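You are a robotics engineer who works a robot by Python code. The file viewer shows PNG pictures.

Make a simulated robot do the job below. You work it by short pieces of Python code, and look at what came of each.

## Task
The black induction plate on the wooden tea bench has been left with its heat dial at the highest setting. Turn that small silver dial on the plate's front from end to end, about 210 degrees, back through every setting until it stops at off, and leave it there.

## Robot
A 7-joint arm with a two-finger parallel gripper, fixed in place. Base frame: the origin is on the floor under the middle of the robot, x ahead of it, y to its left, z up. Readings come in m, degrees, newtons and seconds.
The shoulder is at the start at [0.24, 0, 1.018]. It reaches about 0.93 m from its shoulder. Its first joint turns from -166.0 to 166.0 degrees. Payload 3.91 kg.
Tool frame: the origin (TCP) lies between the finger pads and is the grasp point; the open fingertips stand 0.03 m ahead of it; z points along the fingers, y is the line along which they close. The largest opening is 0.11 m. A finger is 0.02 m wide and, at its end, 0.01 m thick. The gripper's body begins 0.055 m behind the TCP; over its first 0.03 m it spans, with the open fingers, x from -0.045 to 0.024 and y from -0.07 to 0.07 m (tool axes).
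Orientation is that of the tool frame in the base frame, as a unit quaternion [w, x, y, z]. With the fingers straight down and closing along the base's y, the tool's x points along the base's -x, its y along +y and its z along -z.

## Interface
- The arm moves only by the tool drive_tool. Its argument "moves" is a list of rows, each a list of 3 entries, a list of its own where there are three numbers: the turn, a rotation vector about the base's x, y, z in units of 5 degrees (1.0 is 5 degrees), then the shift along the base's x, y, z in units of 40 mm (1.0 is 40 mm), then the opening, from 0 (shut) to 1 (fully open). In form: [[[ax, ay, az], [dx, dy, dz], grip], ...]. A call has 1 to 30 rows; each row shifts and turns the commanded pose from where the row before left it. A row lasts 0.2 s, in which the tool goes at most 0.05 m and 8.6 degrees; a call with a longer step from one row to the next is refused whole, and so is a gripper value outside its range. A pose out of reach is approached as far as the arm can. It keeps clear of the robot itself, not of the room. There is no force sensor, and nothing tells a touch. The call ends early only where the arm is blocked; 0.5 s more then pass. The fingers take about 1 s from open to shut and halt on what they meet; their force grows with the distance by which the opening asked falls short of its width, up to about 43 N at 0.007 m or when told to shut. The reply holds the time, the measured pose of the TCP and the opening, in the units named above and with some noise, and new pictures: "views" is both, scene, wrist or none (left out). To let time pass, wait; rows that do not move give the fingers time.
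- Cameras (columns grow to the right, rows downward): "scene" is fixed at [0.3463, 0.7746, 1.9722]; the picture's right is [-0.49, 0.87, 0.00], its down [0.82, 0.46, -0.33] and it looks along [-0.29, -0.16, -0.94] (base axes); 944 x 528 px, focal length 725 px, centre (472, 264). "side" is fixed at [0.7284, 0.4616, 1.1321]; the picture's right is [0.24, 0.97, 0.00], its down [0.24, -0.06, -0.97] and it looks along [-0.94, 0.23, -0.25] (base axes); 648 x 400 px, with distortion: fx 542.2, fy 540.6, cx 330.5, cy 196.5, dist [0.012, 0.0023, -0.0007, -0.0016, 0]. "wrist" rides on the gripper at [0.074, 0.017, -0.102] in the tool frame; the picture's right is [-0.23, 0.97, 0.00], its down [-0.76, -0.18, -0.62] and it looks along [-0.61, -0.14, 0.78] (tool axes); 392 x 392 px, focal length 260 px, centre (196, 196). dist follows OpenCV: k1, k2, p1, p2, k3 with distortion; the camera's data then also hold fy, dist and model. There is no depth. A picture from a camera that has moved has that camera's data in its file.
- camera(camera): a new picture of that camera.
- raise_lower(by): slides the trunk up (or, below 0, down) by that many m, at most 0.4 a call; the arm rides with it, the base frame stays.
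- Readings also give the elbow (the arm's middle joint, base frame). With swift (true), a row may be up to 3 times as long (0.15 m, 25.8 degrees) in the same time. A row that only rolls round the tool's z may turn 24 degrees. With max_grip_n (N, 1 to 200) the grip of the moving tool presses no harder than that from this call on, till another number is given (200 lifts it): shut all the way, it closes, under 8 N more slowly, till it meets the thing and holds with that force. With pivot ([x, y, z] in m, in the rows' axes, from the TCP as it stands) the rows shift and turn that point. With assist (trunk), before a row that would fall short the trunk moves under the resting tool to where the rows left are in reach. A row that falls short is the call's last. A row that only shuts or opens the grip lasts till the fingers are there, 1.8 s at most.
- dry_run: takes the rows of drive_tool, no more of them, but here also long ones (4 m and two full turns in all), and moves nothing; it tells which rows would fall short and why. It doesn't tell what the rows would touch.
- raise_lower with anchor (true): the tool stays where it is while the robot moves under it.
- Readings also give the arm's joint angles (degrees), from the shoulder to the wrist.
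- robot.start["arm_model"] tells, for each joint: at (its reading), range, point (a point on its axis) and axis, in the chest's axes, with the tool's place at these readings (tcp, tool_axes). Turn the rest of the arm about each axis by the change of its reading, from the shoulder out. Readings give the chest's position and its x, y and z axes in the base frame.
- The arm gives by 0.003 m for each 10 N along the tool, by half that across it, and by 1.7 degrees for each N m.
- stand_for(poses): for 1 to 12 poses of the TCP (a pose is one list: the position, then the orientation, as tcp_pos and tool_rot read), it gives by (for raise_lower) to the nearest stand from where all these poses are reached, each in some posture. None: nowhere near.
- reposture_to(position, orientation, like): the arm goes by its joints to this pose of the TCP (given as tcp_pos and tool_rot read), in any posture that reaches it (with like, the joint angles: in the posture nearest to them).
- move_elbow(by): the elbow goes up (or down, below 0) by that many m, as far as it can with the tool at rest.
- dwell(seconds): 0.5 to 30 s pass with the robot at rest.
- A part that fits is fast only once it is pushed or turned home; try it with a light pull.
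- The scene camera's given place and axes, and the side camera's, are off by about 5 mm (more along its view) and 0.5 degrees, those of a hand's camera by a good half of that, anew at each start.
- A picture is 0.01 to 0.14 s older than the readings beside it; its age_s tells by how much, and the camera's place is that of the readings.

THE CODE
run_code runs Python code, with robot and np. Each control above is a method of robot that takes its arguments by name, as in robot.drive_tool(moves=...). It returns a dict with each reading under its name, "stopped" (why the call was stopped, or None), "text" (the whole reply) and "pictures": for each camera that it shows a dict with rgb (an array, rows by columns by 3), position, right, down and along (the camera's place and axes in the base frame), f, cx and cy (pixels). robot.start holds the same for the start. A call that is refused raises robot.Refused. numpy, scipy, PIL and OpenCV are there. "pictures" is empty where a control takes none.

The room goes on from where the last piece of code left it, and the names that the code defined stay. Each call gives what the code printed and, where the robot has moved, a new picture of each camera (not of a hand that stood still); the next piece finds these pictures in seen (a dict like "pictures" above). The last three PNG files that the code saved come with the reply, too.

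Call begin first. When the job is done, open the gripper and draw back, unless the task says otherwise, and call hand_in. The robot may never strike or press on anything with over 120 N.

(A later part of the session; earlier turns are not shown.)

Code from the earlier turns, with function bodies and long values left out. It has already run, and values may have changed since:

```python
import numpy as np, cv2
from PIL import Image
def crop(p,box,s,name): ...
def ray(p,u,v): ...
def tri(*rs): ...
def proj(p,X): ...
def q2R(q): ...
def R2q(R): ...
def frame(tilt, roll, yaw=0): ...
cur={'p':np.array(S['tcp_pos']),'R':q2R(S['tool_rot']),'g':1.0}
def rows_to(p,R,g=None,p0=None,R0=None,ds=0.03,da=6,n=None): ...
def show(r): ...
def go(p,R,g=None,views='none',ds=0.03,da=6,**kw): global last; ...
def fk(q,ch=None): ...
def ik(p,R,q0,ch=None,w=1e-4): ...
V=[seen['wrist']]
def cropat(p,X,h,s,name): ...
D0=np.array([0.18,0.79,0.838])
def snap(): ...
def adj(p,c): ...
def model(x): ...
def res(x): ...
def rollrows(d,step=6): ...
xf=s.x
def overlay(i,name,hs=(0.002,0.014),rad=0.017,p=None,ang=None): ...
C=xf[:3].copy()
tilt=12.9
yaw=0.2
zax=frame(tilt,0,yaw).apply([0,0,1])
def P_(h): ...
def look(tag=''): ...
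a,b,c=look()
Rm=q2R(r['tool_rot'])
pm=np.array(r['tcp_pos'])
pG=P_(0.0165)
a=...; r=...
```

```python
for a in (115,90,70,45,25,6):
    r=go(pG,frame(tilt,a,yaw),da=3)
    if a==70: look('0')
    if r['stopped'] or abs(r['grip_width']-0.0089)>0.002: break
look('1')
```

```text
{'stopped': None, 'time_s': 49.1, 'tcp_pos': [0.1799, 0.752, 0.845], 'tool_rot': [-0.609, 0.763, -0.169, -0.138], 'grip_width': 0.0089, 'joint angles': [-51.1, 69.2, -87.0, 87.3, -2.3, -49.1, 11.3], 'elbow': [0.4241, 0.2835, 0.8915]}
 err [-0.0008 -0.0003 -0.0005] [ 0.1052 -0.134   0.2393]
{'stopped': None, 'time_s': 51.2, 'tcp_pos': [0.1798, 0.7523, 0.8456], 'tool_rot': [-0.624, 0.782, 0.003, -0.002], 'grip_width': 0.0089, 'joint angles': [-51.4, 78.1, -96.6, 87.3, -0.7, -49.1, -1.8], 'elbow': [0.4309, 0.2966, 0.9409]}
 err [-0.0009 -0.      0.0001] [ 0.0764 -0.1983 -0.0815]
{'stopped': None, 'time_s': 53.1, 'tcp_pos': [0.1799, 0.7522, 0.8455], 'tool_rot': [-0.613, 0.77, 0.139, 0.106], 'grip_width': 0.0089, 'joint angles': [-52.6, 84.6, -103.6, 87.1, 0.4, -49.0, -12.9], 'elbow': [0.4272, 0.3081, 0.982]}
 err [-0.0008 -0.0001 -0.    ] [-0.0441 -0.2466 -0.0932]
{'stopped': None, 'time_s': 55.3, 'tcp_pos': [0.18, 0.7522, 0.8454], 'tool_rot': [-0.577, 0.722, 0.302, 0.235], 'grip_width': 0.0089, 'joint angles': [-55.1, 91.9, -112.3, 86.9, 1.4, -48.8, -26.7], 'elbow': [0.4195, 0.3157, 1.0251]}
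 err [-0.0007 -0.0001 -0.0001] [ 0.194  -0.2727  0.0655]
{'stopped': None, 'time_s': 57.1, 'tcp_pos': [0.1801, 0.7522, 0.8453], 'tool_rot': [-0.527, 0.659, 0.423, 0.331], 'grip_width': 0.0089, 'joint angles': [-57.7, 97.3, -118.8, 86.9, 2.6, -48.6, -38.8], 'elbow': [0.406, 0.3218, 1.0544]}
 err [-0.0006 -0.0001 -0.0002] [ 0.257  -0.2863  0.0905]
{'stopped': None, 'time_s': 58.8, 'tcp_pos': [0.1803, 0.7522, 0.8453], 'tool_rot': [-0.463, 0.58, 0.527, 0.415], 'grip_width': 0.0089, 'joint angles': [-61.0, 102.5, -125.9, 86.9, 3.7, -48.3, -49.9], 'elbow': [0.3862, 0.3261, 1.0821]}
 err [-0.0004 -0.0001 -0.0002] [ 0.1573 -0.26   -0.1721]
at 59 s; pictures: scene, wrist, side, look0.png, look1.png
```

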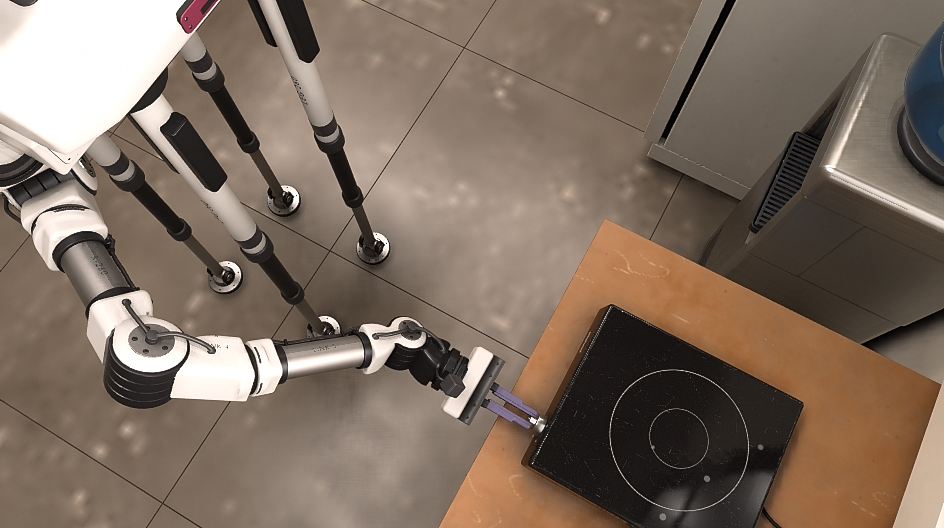

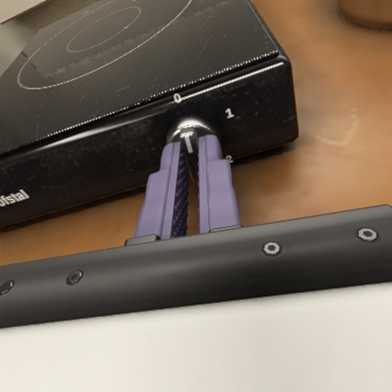

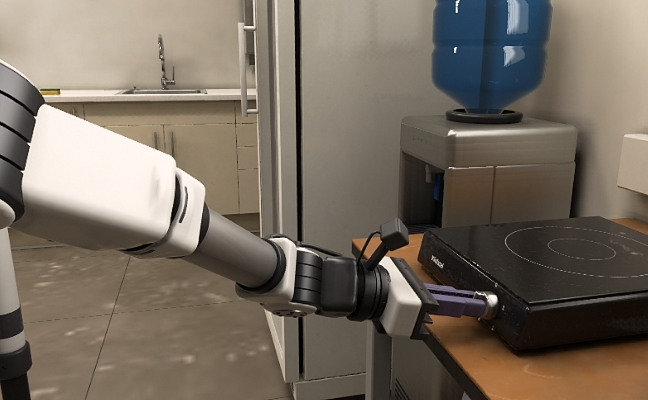

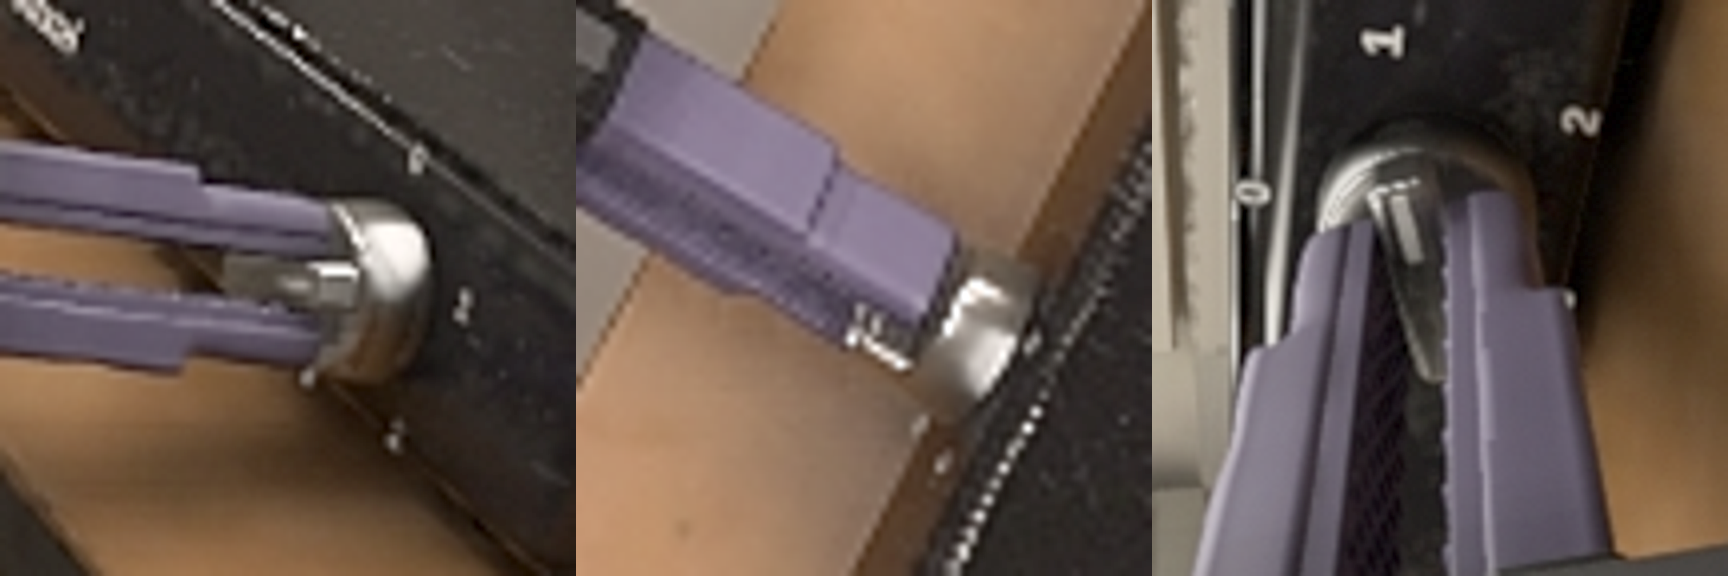

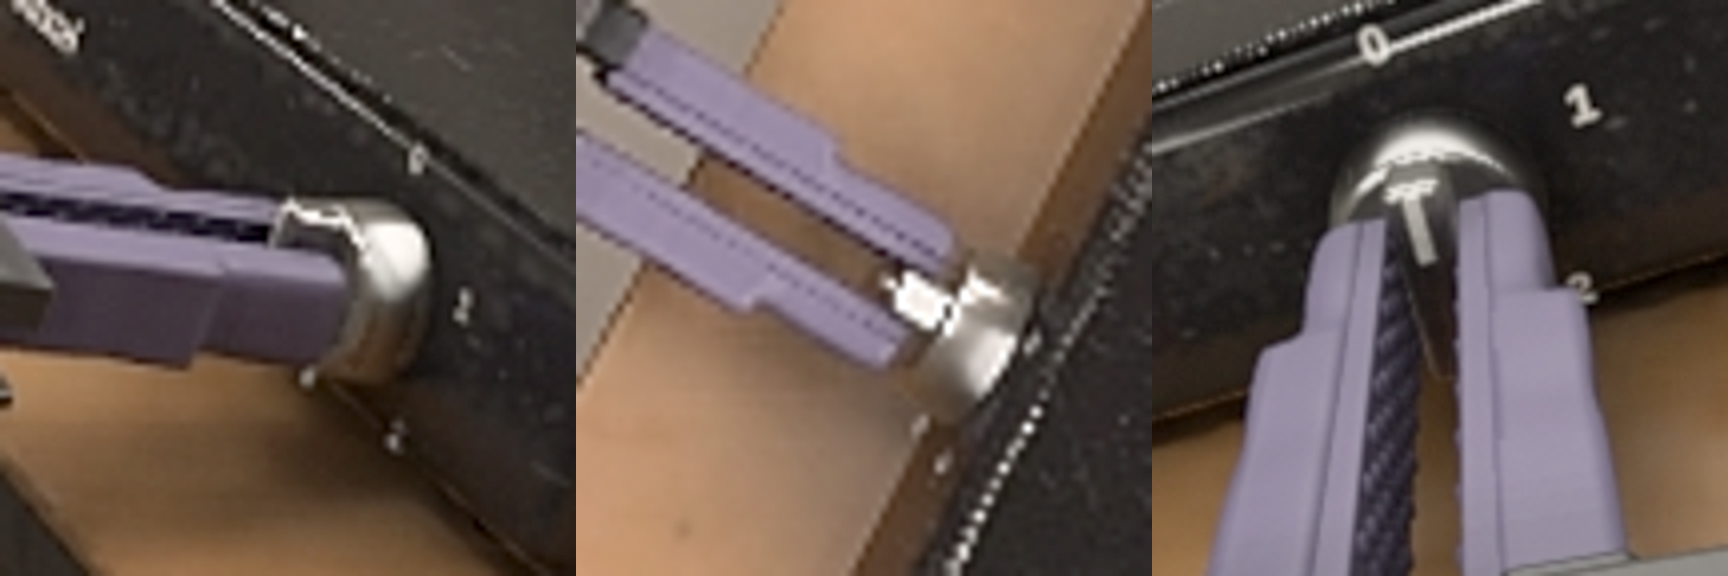

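```python
for a in (3,1,-1,-3,-5):
    r=go(pG,frame(tilt,a,yaw),da=1)
    r=robot.dwell(seconds=0.5)
    e=np.degrees((frame(tilt,a,yaw).inv()*q2R(r['tool_rot'])).as_rotvec())
    print('   ->',a,r['grip_width'],e)
    if r['stopped'] or r['grip_width']>0.0094 or e[2]>0.9: break
look('1')
```

```text
{'stopped': None, 'time_s': 59.7, 'tcp_pos': [0.1803, 0.7522, 0.8453], 'tool_rot': [-0.452, 0.566, 0.541, 0.428], 'grip_width': 0.0089, 'joint angles': [-61.6, 103.1, -126.9, 86.9, 3.8, -48.3, -51.8], 'elbow': [0.3793, 0.3242, 1.0897]}
 err [-0.0004 -0.0001 -0.0002] [ 0.0601 -0.1314 -0.1594]
   -> 3 0.0089 [ 0.0443 -0.2451 -0.2733]
{'stopped': None, 'time_s': 61.2, 'tcp_pos': [0.1803, 0.7522, 0.8453], 'tool_rot': [-0.445, 0.555, 0.551, 0.436], 'grip_width': 0.0089, 'joint angles': [-60.8, 101.9, -125.2, 86.8, 3.5, -48.4, -55.7], 'elbow': [0.3862, 0.3253, 1.0831]}
 err [-0.0004 -0.0001 -0.0002] [ 0.1733 -0.021  -0.2473]
   -> 1 0.0089 [ 0.2861 -0.1359 -0.26  ]
{'stopped': None, 'time_s': 62.3, 'tcp_pos': [0.1803, 0.7522, 0.8454], 'tool_rot': [-0.438, 0.552, 0.557, 0.44], 'grip_width': 0.0089, 'joint angles': [-61.1, 102.3, -125.6, 86.8, 4.1, -48.5, -56.6], 'elbow': [0.3871, 0.3242, 1.0838]}
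 err [-0.0004 -0.0001 -0.0001] [-0.0659 -0.3636  0.6275]
   -> -1 0.0087 [-0.0659 -0.3636  0.6275]
{'stopped': None, 'time_s': 63.8, 'tcp_pos': [0.1803, 0.7522, 0.8455], 'tool_rot': [-0.433, 0.542, 0.565, 0.448], 'grip_width': 0.0092, 'joint angles': [-60.7, 101.9, -125.1, 86.9, 3.6, -48.6, -58.8], 'elbow': [0.39, 0.3259, 1.079]}
 err [-0.0004 -0.0001 -0.    ] [ 0.0178 -0.0746  0.831 ]
   -> -3 0.0092 [-0.0955 -0.0905  0.8417]
{'stopped': None, 'time_s': 65.3, 'tcp_pos': [0.18, 0.7514, 0.845], 'tool_rot': [-0.425, 0.531, 0.575, 0.455], 'grip_width': 0.0103, 'joint angles': [-61.0, 102.3, -125.7, 86.9, 3.5, -48.4, -60.1], 'elbow': [0.3891, 0.3223, 1.0821]}
 err [-0.0007 -0.0009 -0.0005] [ 0.1298 -0.0858  0.7411]
   -> -5 0.0103 [ 0.1298 -0.0858  0.7411]
at 66 s; pictures: scene, wrist, side, look1.png
```

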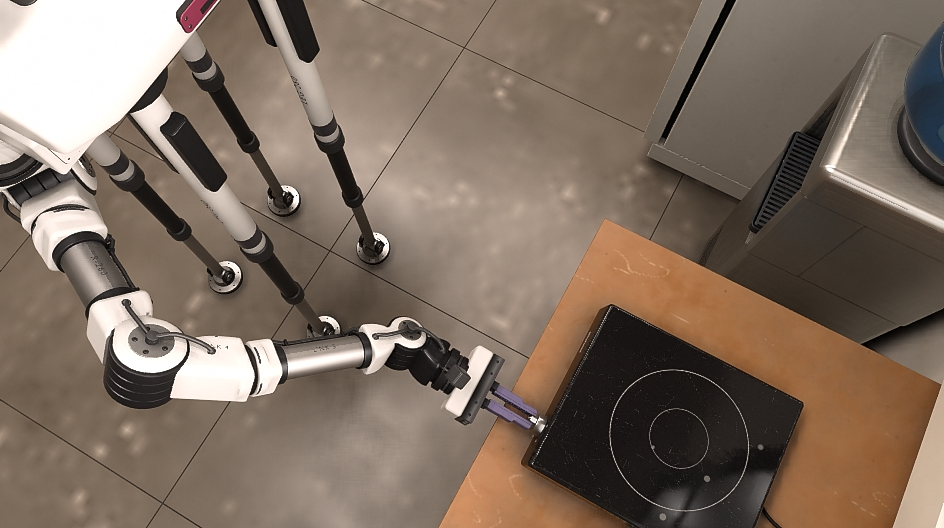

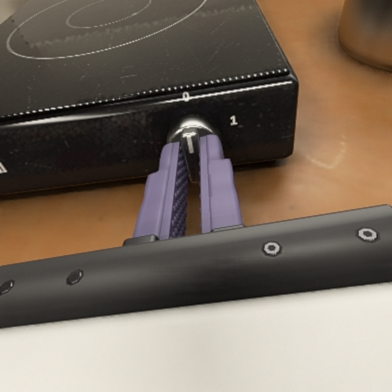

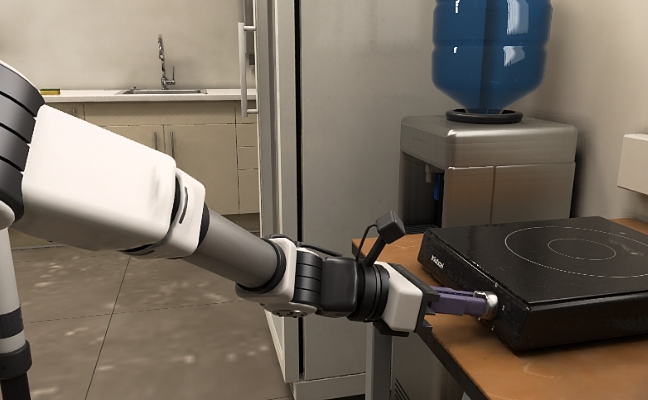

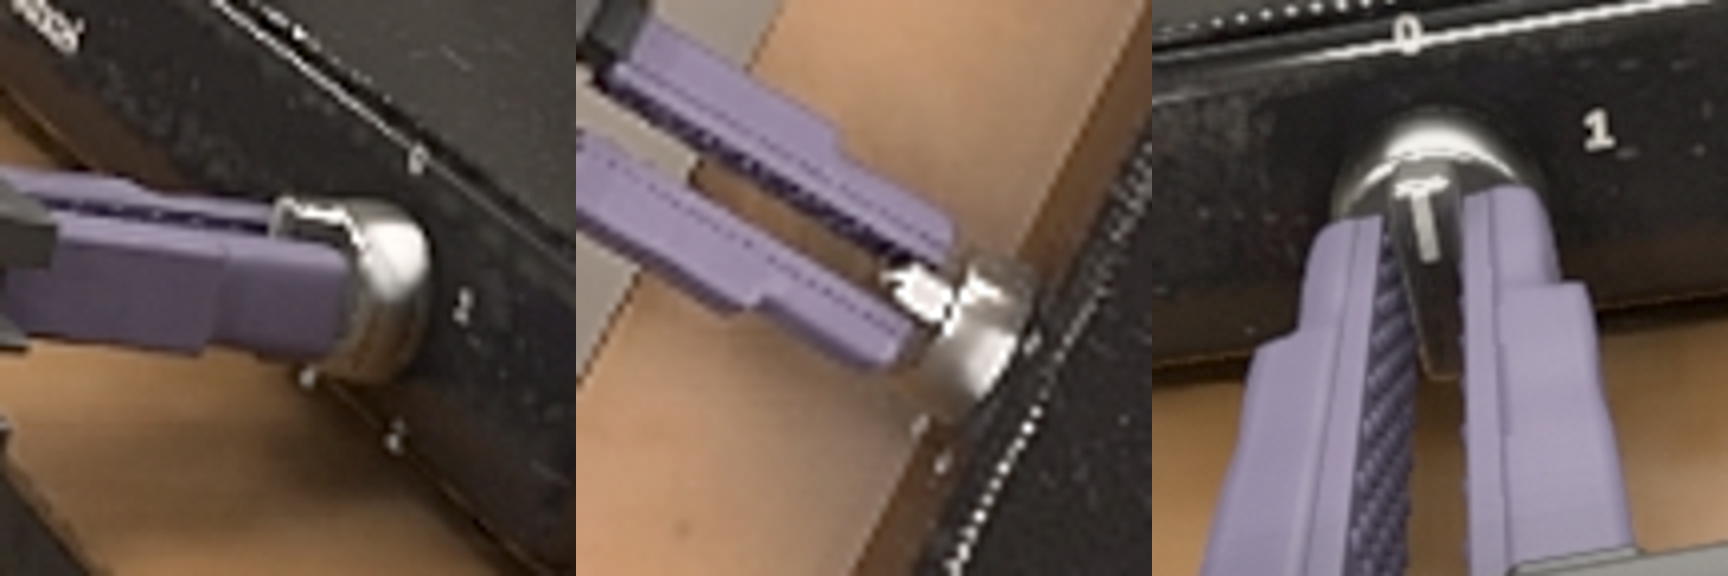

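```python
go(pG,frame(tilt,-1.5,yaw),da=1)
r=robot.drive_tool(moves=[[[0,0,0],[0,0,0],0.28]]*3,views='none');cur['g']=0.28;show(r)
show(robot.dwell(seconds=0.5))
go(P_(0.06),frame(tilt,0,yaw),ds=0.008)
go([0.18,0.685,0.87],frame(tilt,0,yaw),g=1.0,ds=0.01)
go([0.18,0.685,0.835],frame(0,0,yaw),ds=0.01,da=4)
robot.dwell(seconds=2)
w=snap();cropat(w,D0,60,8,'a.png');look('1')
```

```text
{'stopped': None, 'time_s': 66.8, 'tcp_pos': [0.18, 0.7513, 0.8449], 'tool_rot': [-0.437, 0.545, 0.561, 0.445], 'grip_width': 0.0094, 'joint angles': [-60.4, 101.4, -124.5, 86.9, 3.2, -48.5, -58.5], 'elbow': [0.3914, 0.3213, 1.076]}
 err [-0.0007 -0.001  -0.0006] [0.1054 0.0416 0.1272]
{'stopped': None, 'time_s': 68.1, 'tcp_pos': [0.1812, 0.7518, 0.846], 'tool_rot': [-0.434, 0.544, 0.563, 0.445], 'grip_width': 0.0312, 'joint angles': [-60.4, 101.6, -124.6, 86.8, 3.7, -48.4, -58.9], 'elbow': [0.3908, 0.3243, 1.0829]}
{'stopped': None, 'time_s': 68.6, 'tcp_pos': [0.1811, 0.7518, 0.846], 'tool_rot': [-0.434, 0.544, 0.563, 0.445], 'grip_width': 0.0312, 'joint angles': [-60.4, 101.6, -124.6, 86.8, 3.7, -48.4, -58.9], 'elbow': [0.3905, 0.3269, 1.0817]}
{'stopped': None, 'time_s': 70.2, 'tcp_pos': [0.1805, 0.7091, 0.8555], 'tool_rot': [-0.441, 0.55, 0.555, 0.441], 'grip_width': 0.0312, 'joint angles': [-56.0, 103.7, -122.8, 97.5, 3.2, -54.6, -58.0], 'elbow': [0.4144, 0.3099, 1.0944]}
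 err [-0.0003 -0.0008  0.0003] [ 0.0576  0.0926 -0.2724]
{'stopped': None, 'time_s': 71.4, 'tcp_pos': [0.1799, 0.6845, 0.8706], 'tool_rot': [-0.44, 0.551, 0.555, 0.442], 'grip_width': 0.1101, 'joint angles': [-53.5, 106.1, -121.5, 103.6, 4.3, -57.4, -58.4], 'elbow': [0.424, 0.2997, 1.1088]}
 err [-0.0001 -0.0005  0.0006] [-0.1197  0.0419 -0.3098]
{'stopped': None, 'time_s': 72.6, 'tcp_pos': [0.1795, 0.6845, 0.8345], 'tool_rot': [-0.499, 0.498, 0.503, 0.5], 'grip_width': 0.1101, 'joint angles': [-54.9, 95.9, -125.0, 99.4, -16.4, -67.4, -51.5], 'elbow': [0.424, 0.3111, 1.0435]}
 err [-0.0005 -0.0005 -0.0005] [ 0.0292 -0.1152 -0.3436]
a.png (133, 45, 253, 165) 8
at 75 s; pictures: scene, wrist, side, a.png, look1.png
```

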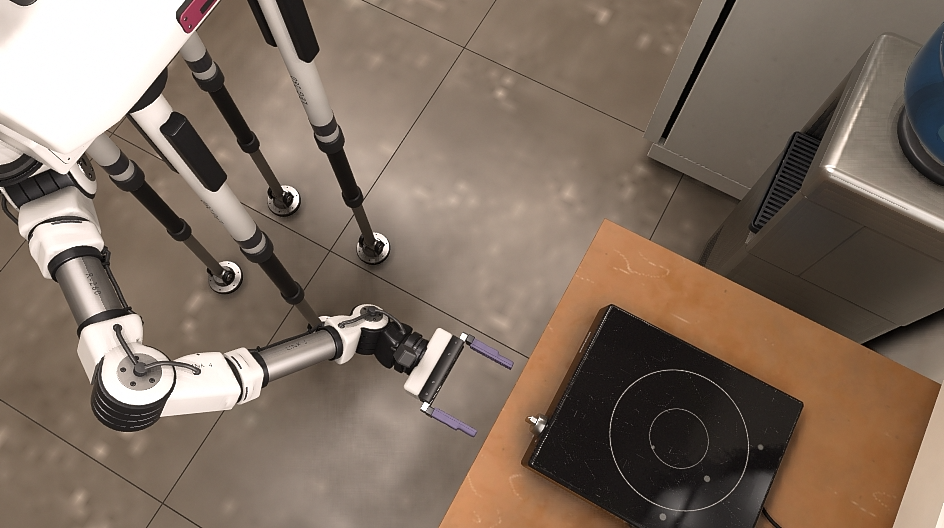

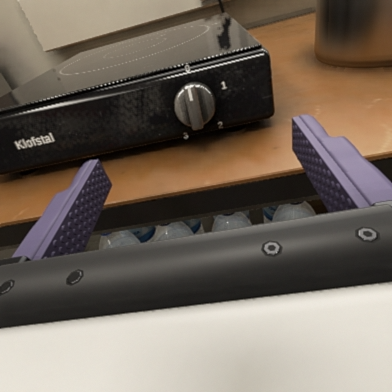

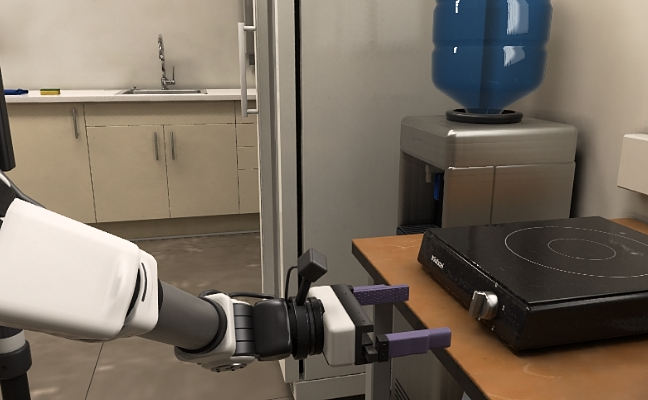

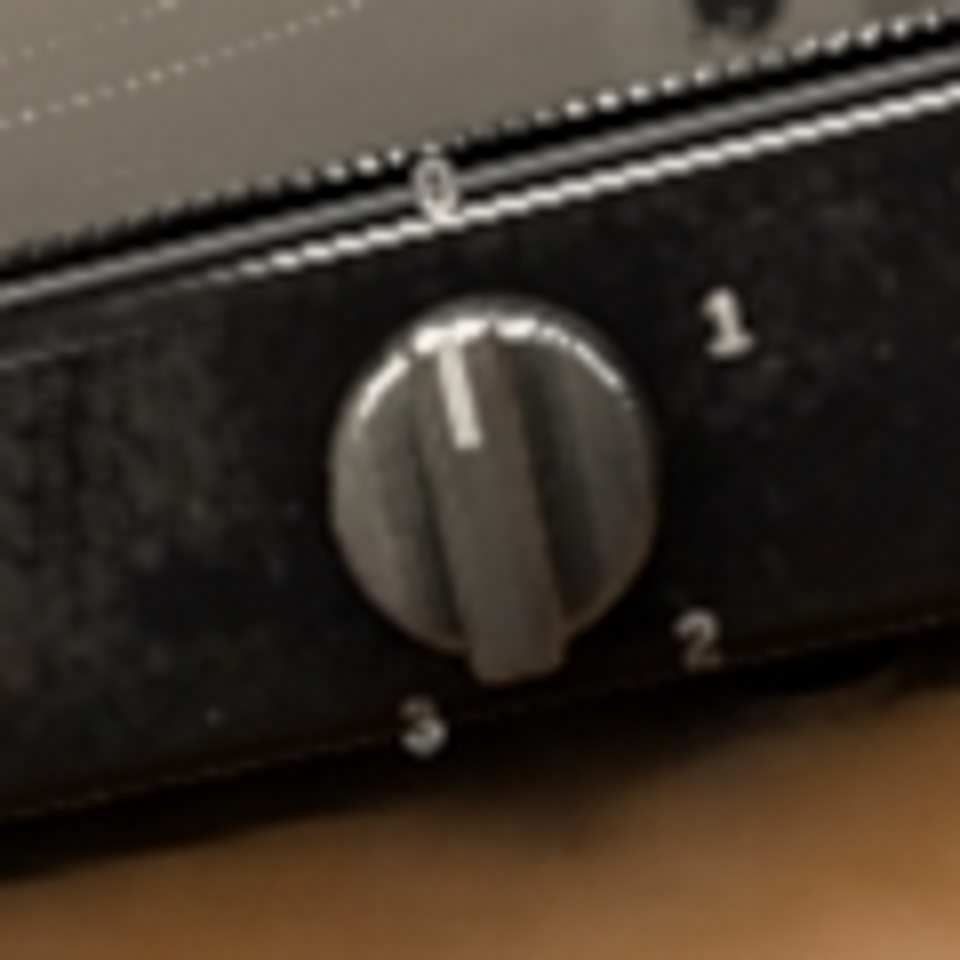

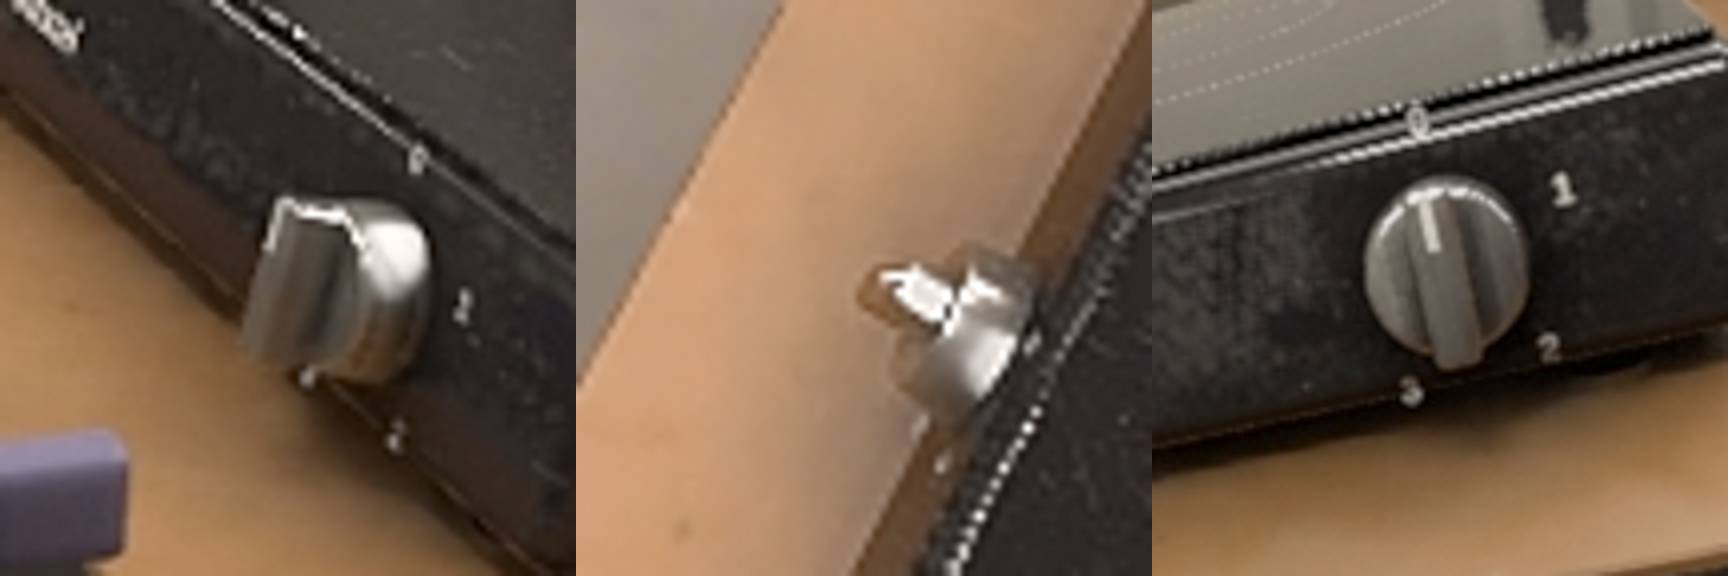

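```python
p=adj(V[-1],xf[12:18]);R=frame(*xf[3:6]);n=R.apply([0,0,1]);L=[]
for uv in((449,345),(469,446),(516,683)):
    o,d=ray(p,133+uv[0]/8,45+uv[1]/8);X=o+d*((C-n*xf[11]-o)@n)/(d@n);L.append(R.inv().apply(X-C))
for j in(1,2):
    d=L[0]-L[j];print('pointer angle',np.degrees(np.arctan2(d[1],d[0])))
go([0.18,0.63,0.93],frame(15,0),ds=0.02,da=4)
robot.dwell(seconds=1)
```

```text
pointer angle 0.7955891735983303
pointer angle 0.783353962067637
{'stopped': None, 'time_s': 76.7, 'tcp_pos': [0.1795, 0.6294, 0.9288], 'tool_rot': [-0.43, 0.559, 0.564, 0.43], 'grip_width': 0.1101, 'joint angles': [-43.4, 108.0, -107.7, 116.9, 14.3, -61.9, -71.4], 'elbow': [0.4657, 0.2623, 1.1208]}
 err [-0.0005 -0.0006 -0.0012] [ 0.2466 -0.1098 -0.3214]
at 78 s; pictures: scene, wrist, side
```

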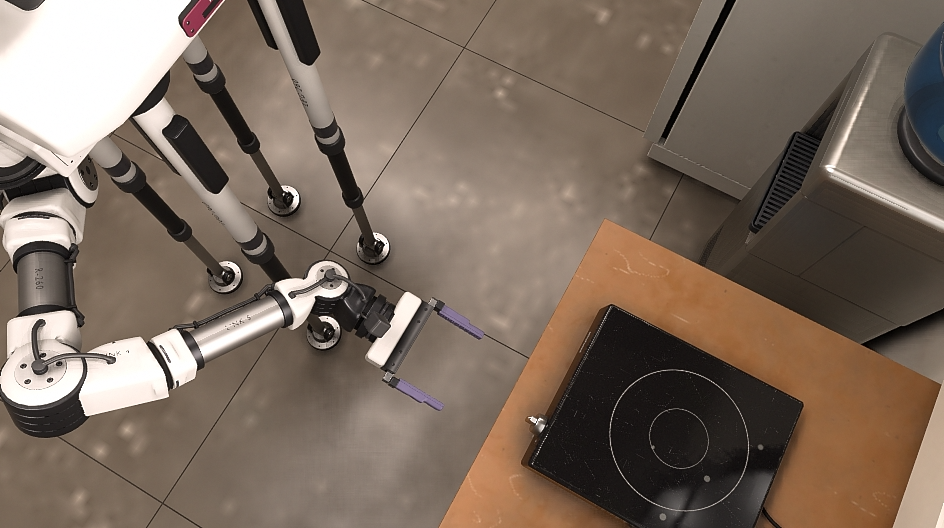

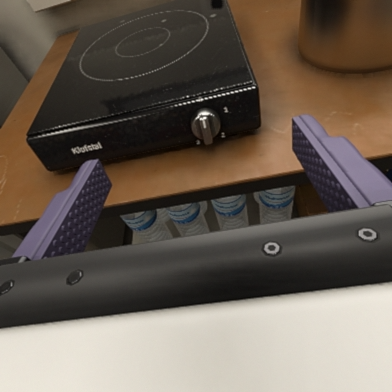

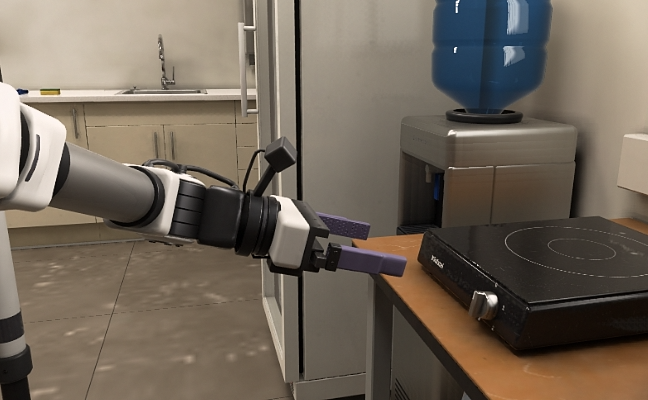

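Request:
hand_in()

```text
Handed in.
```

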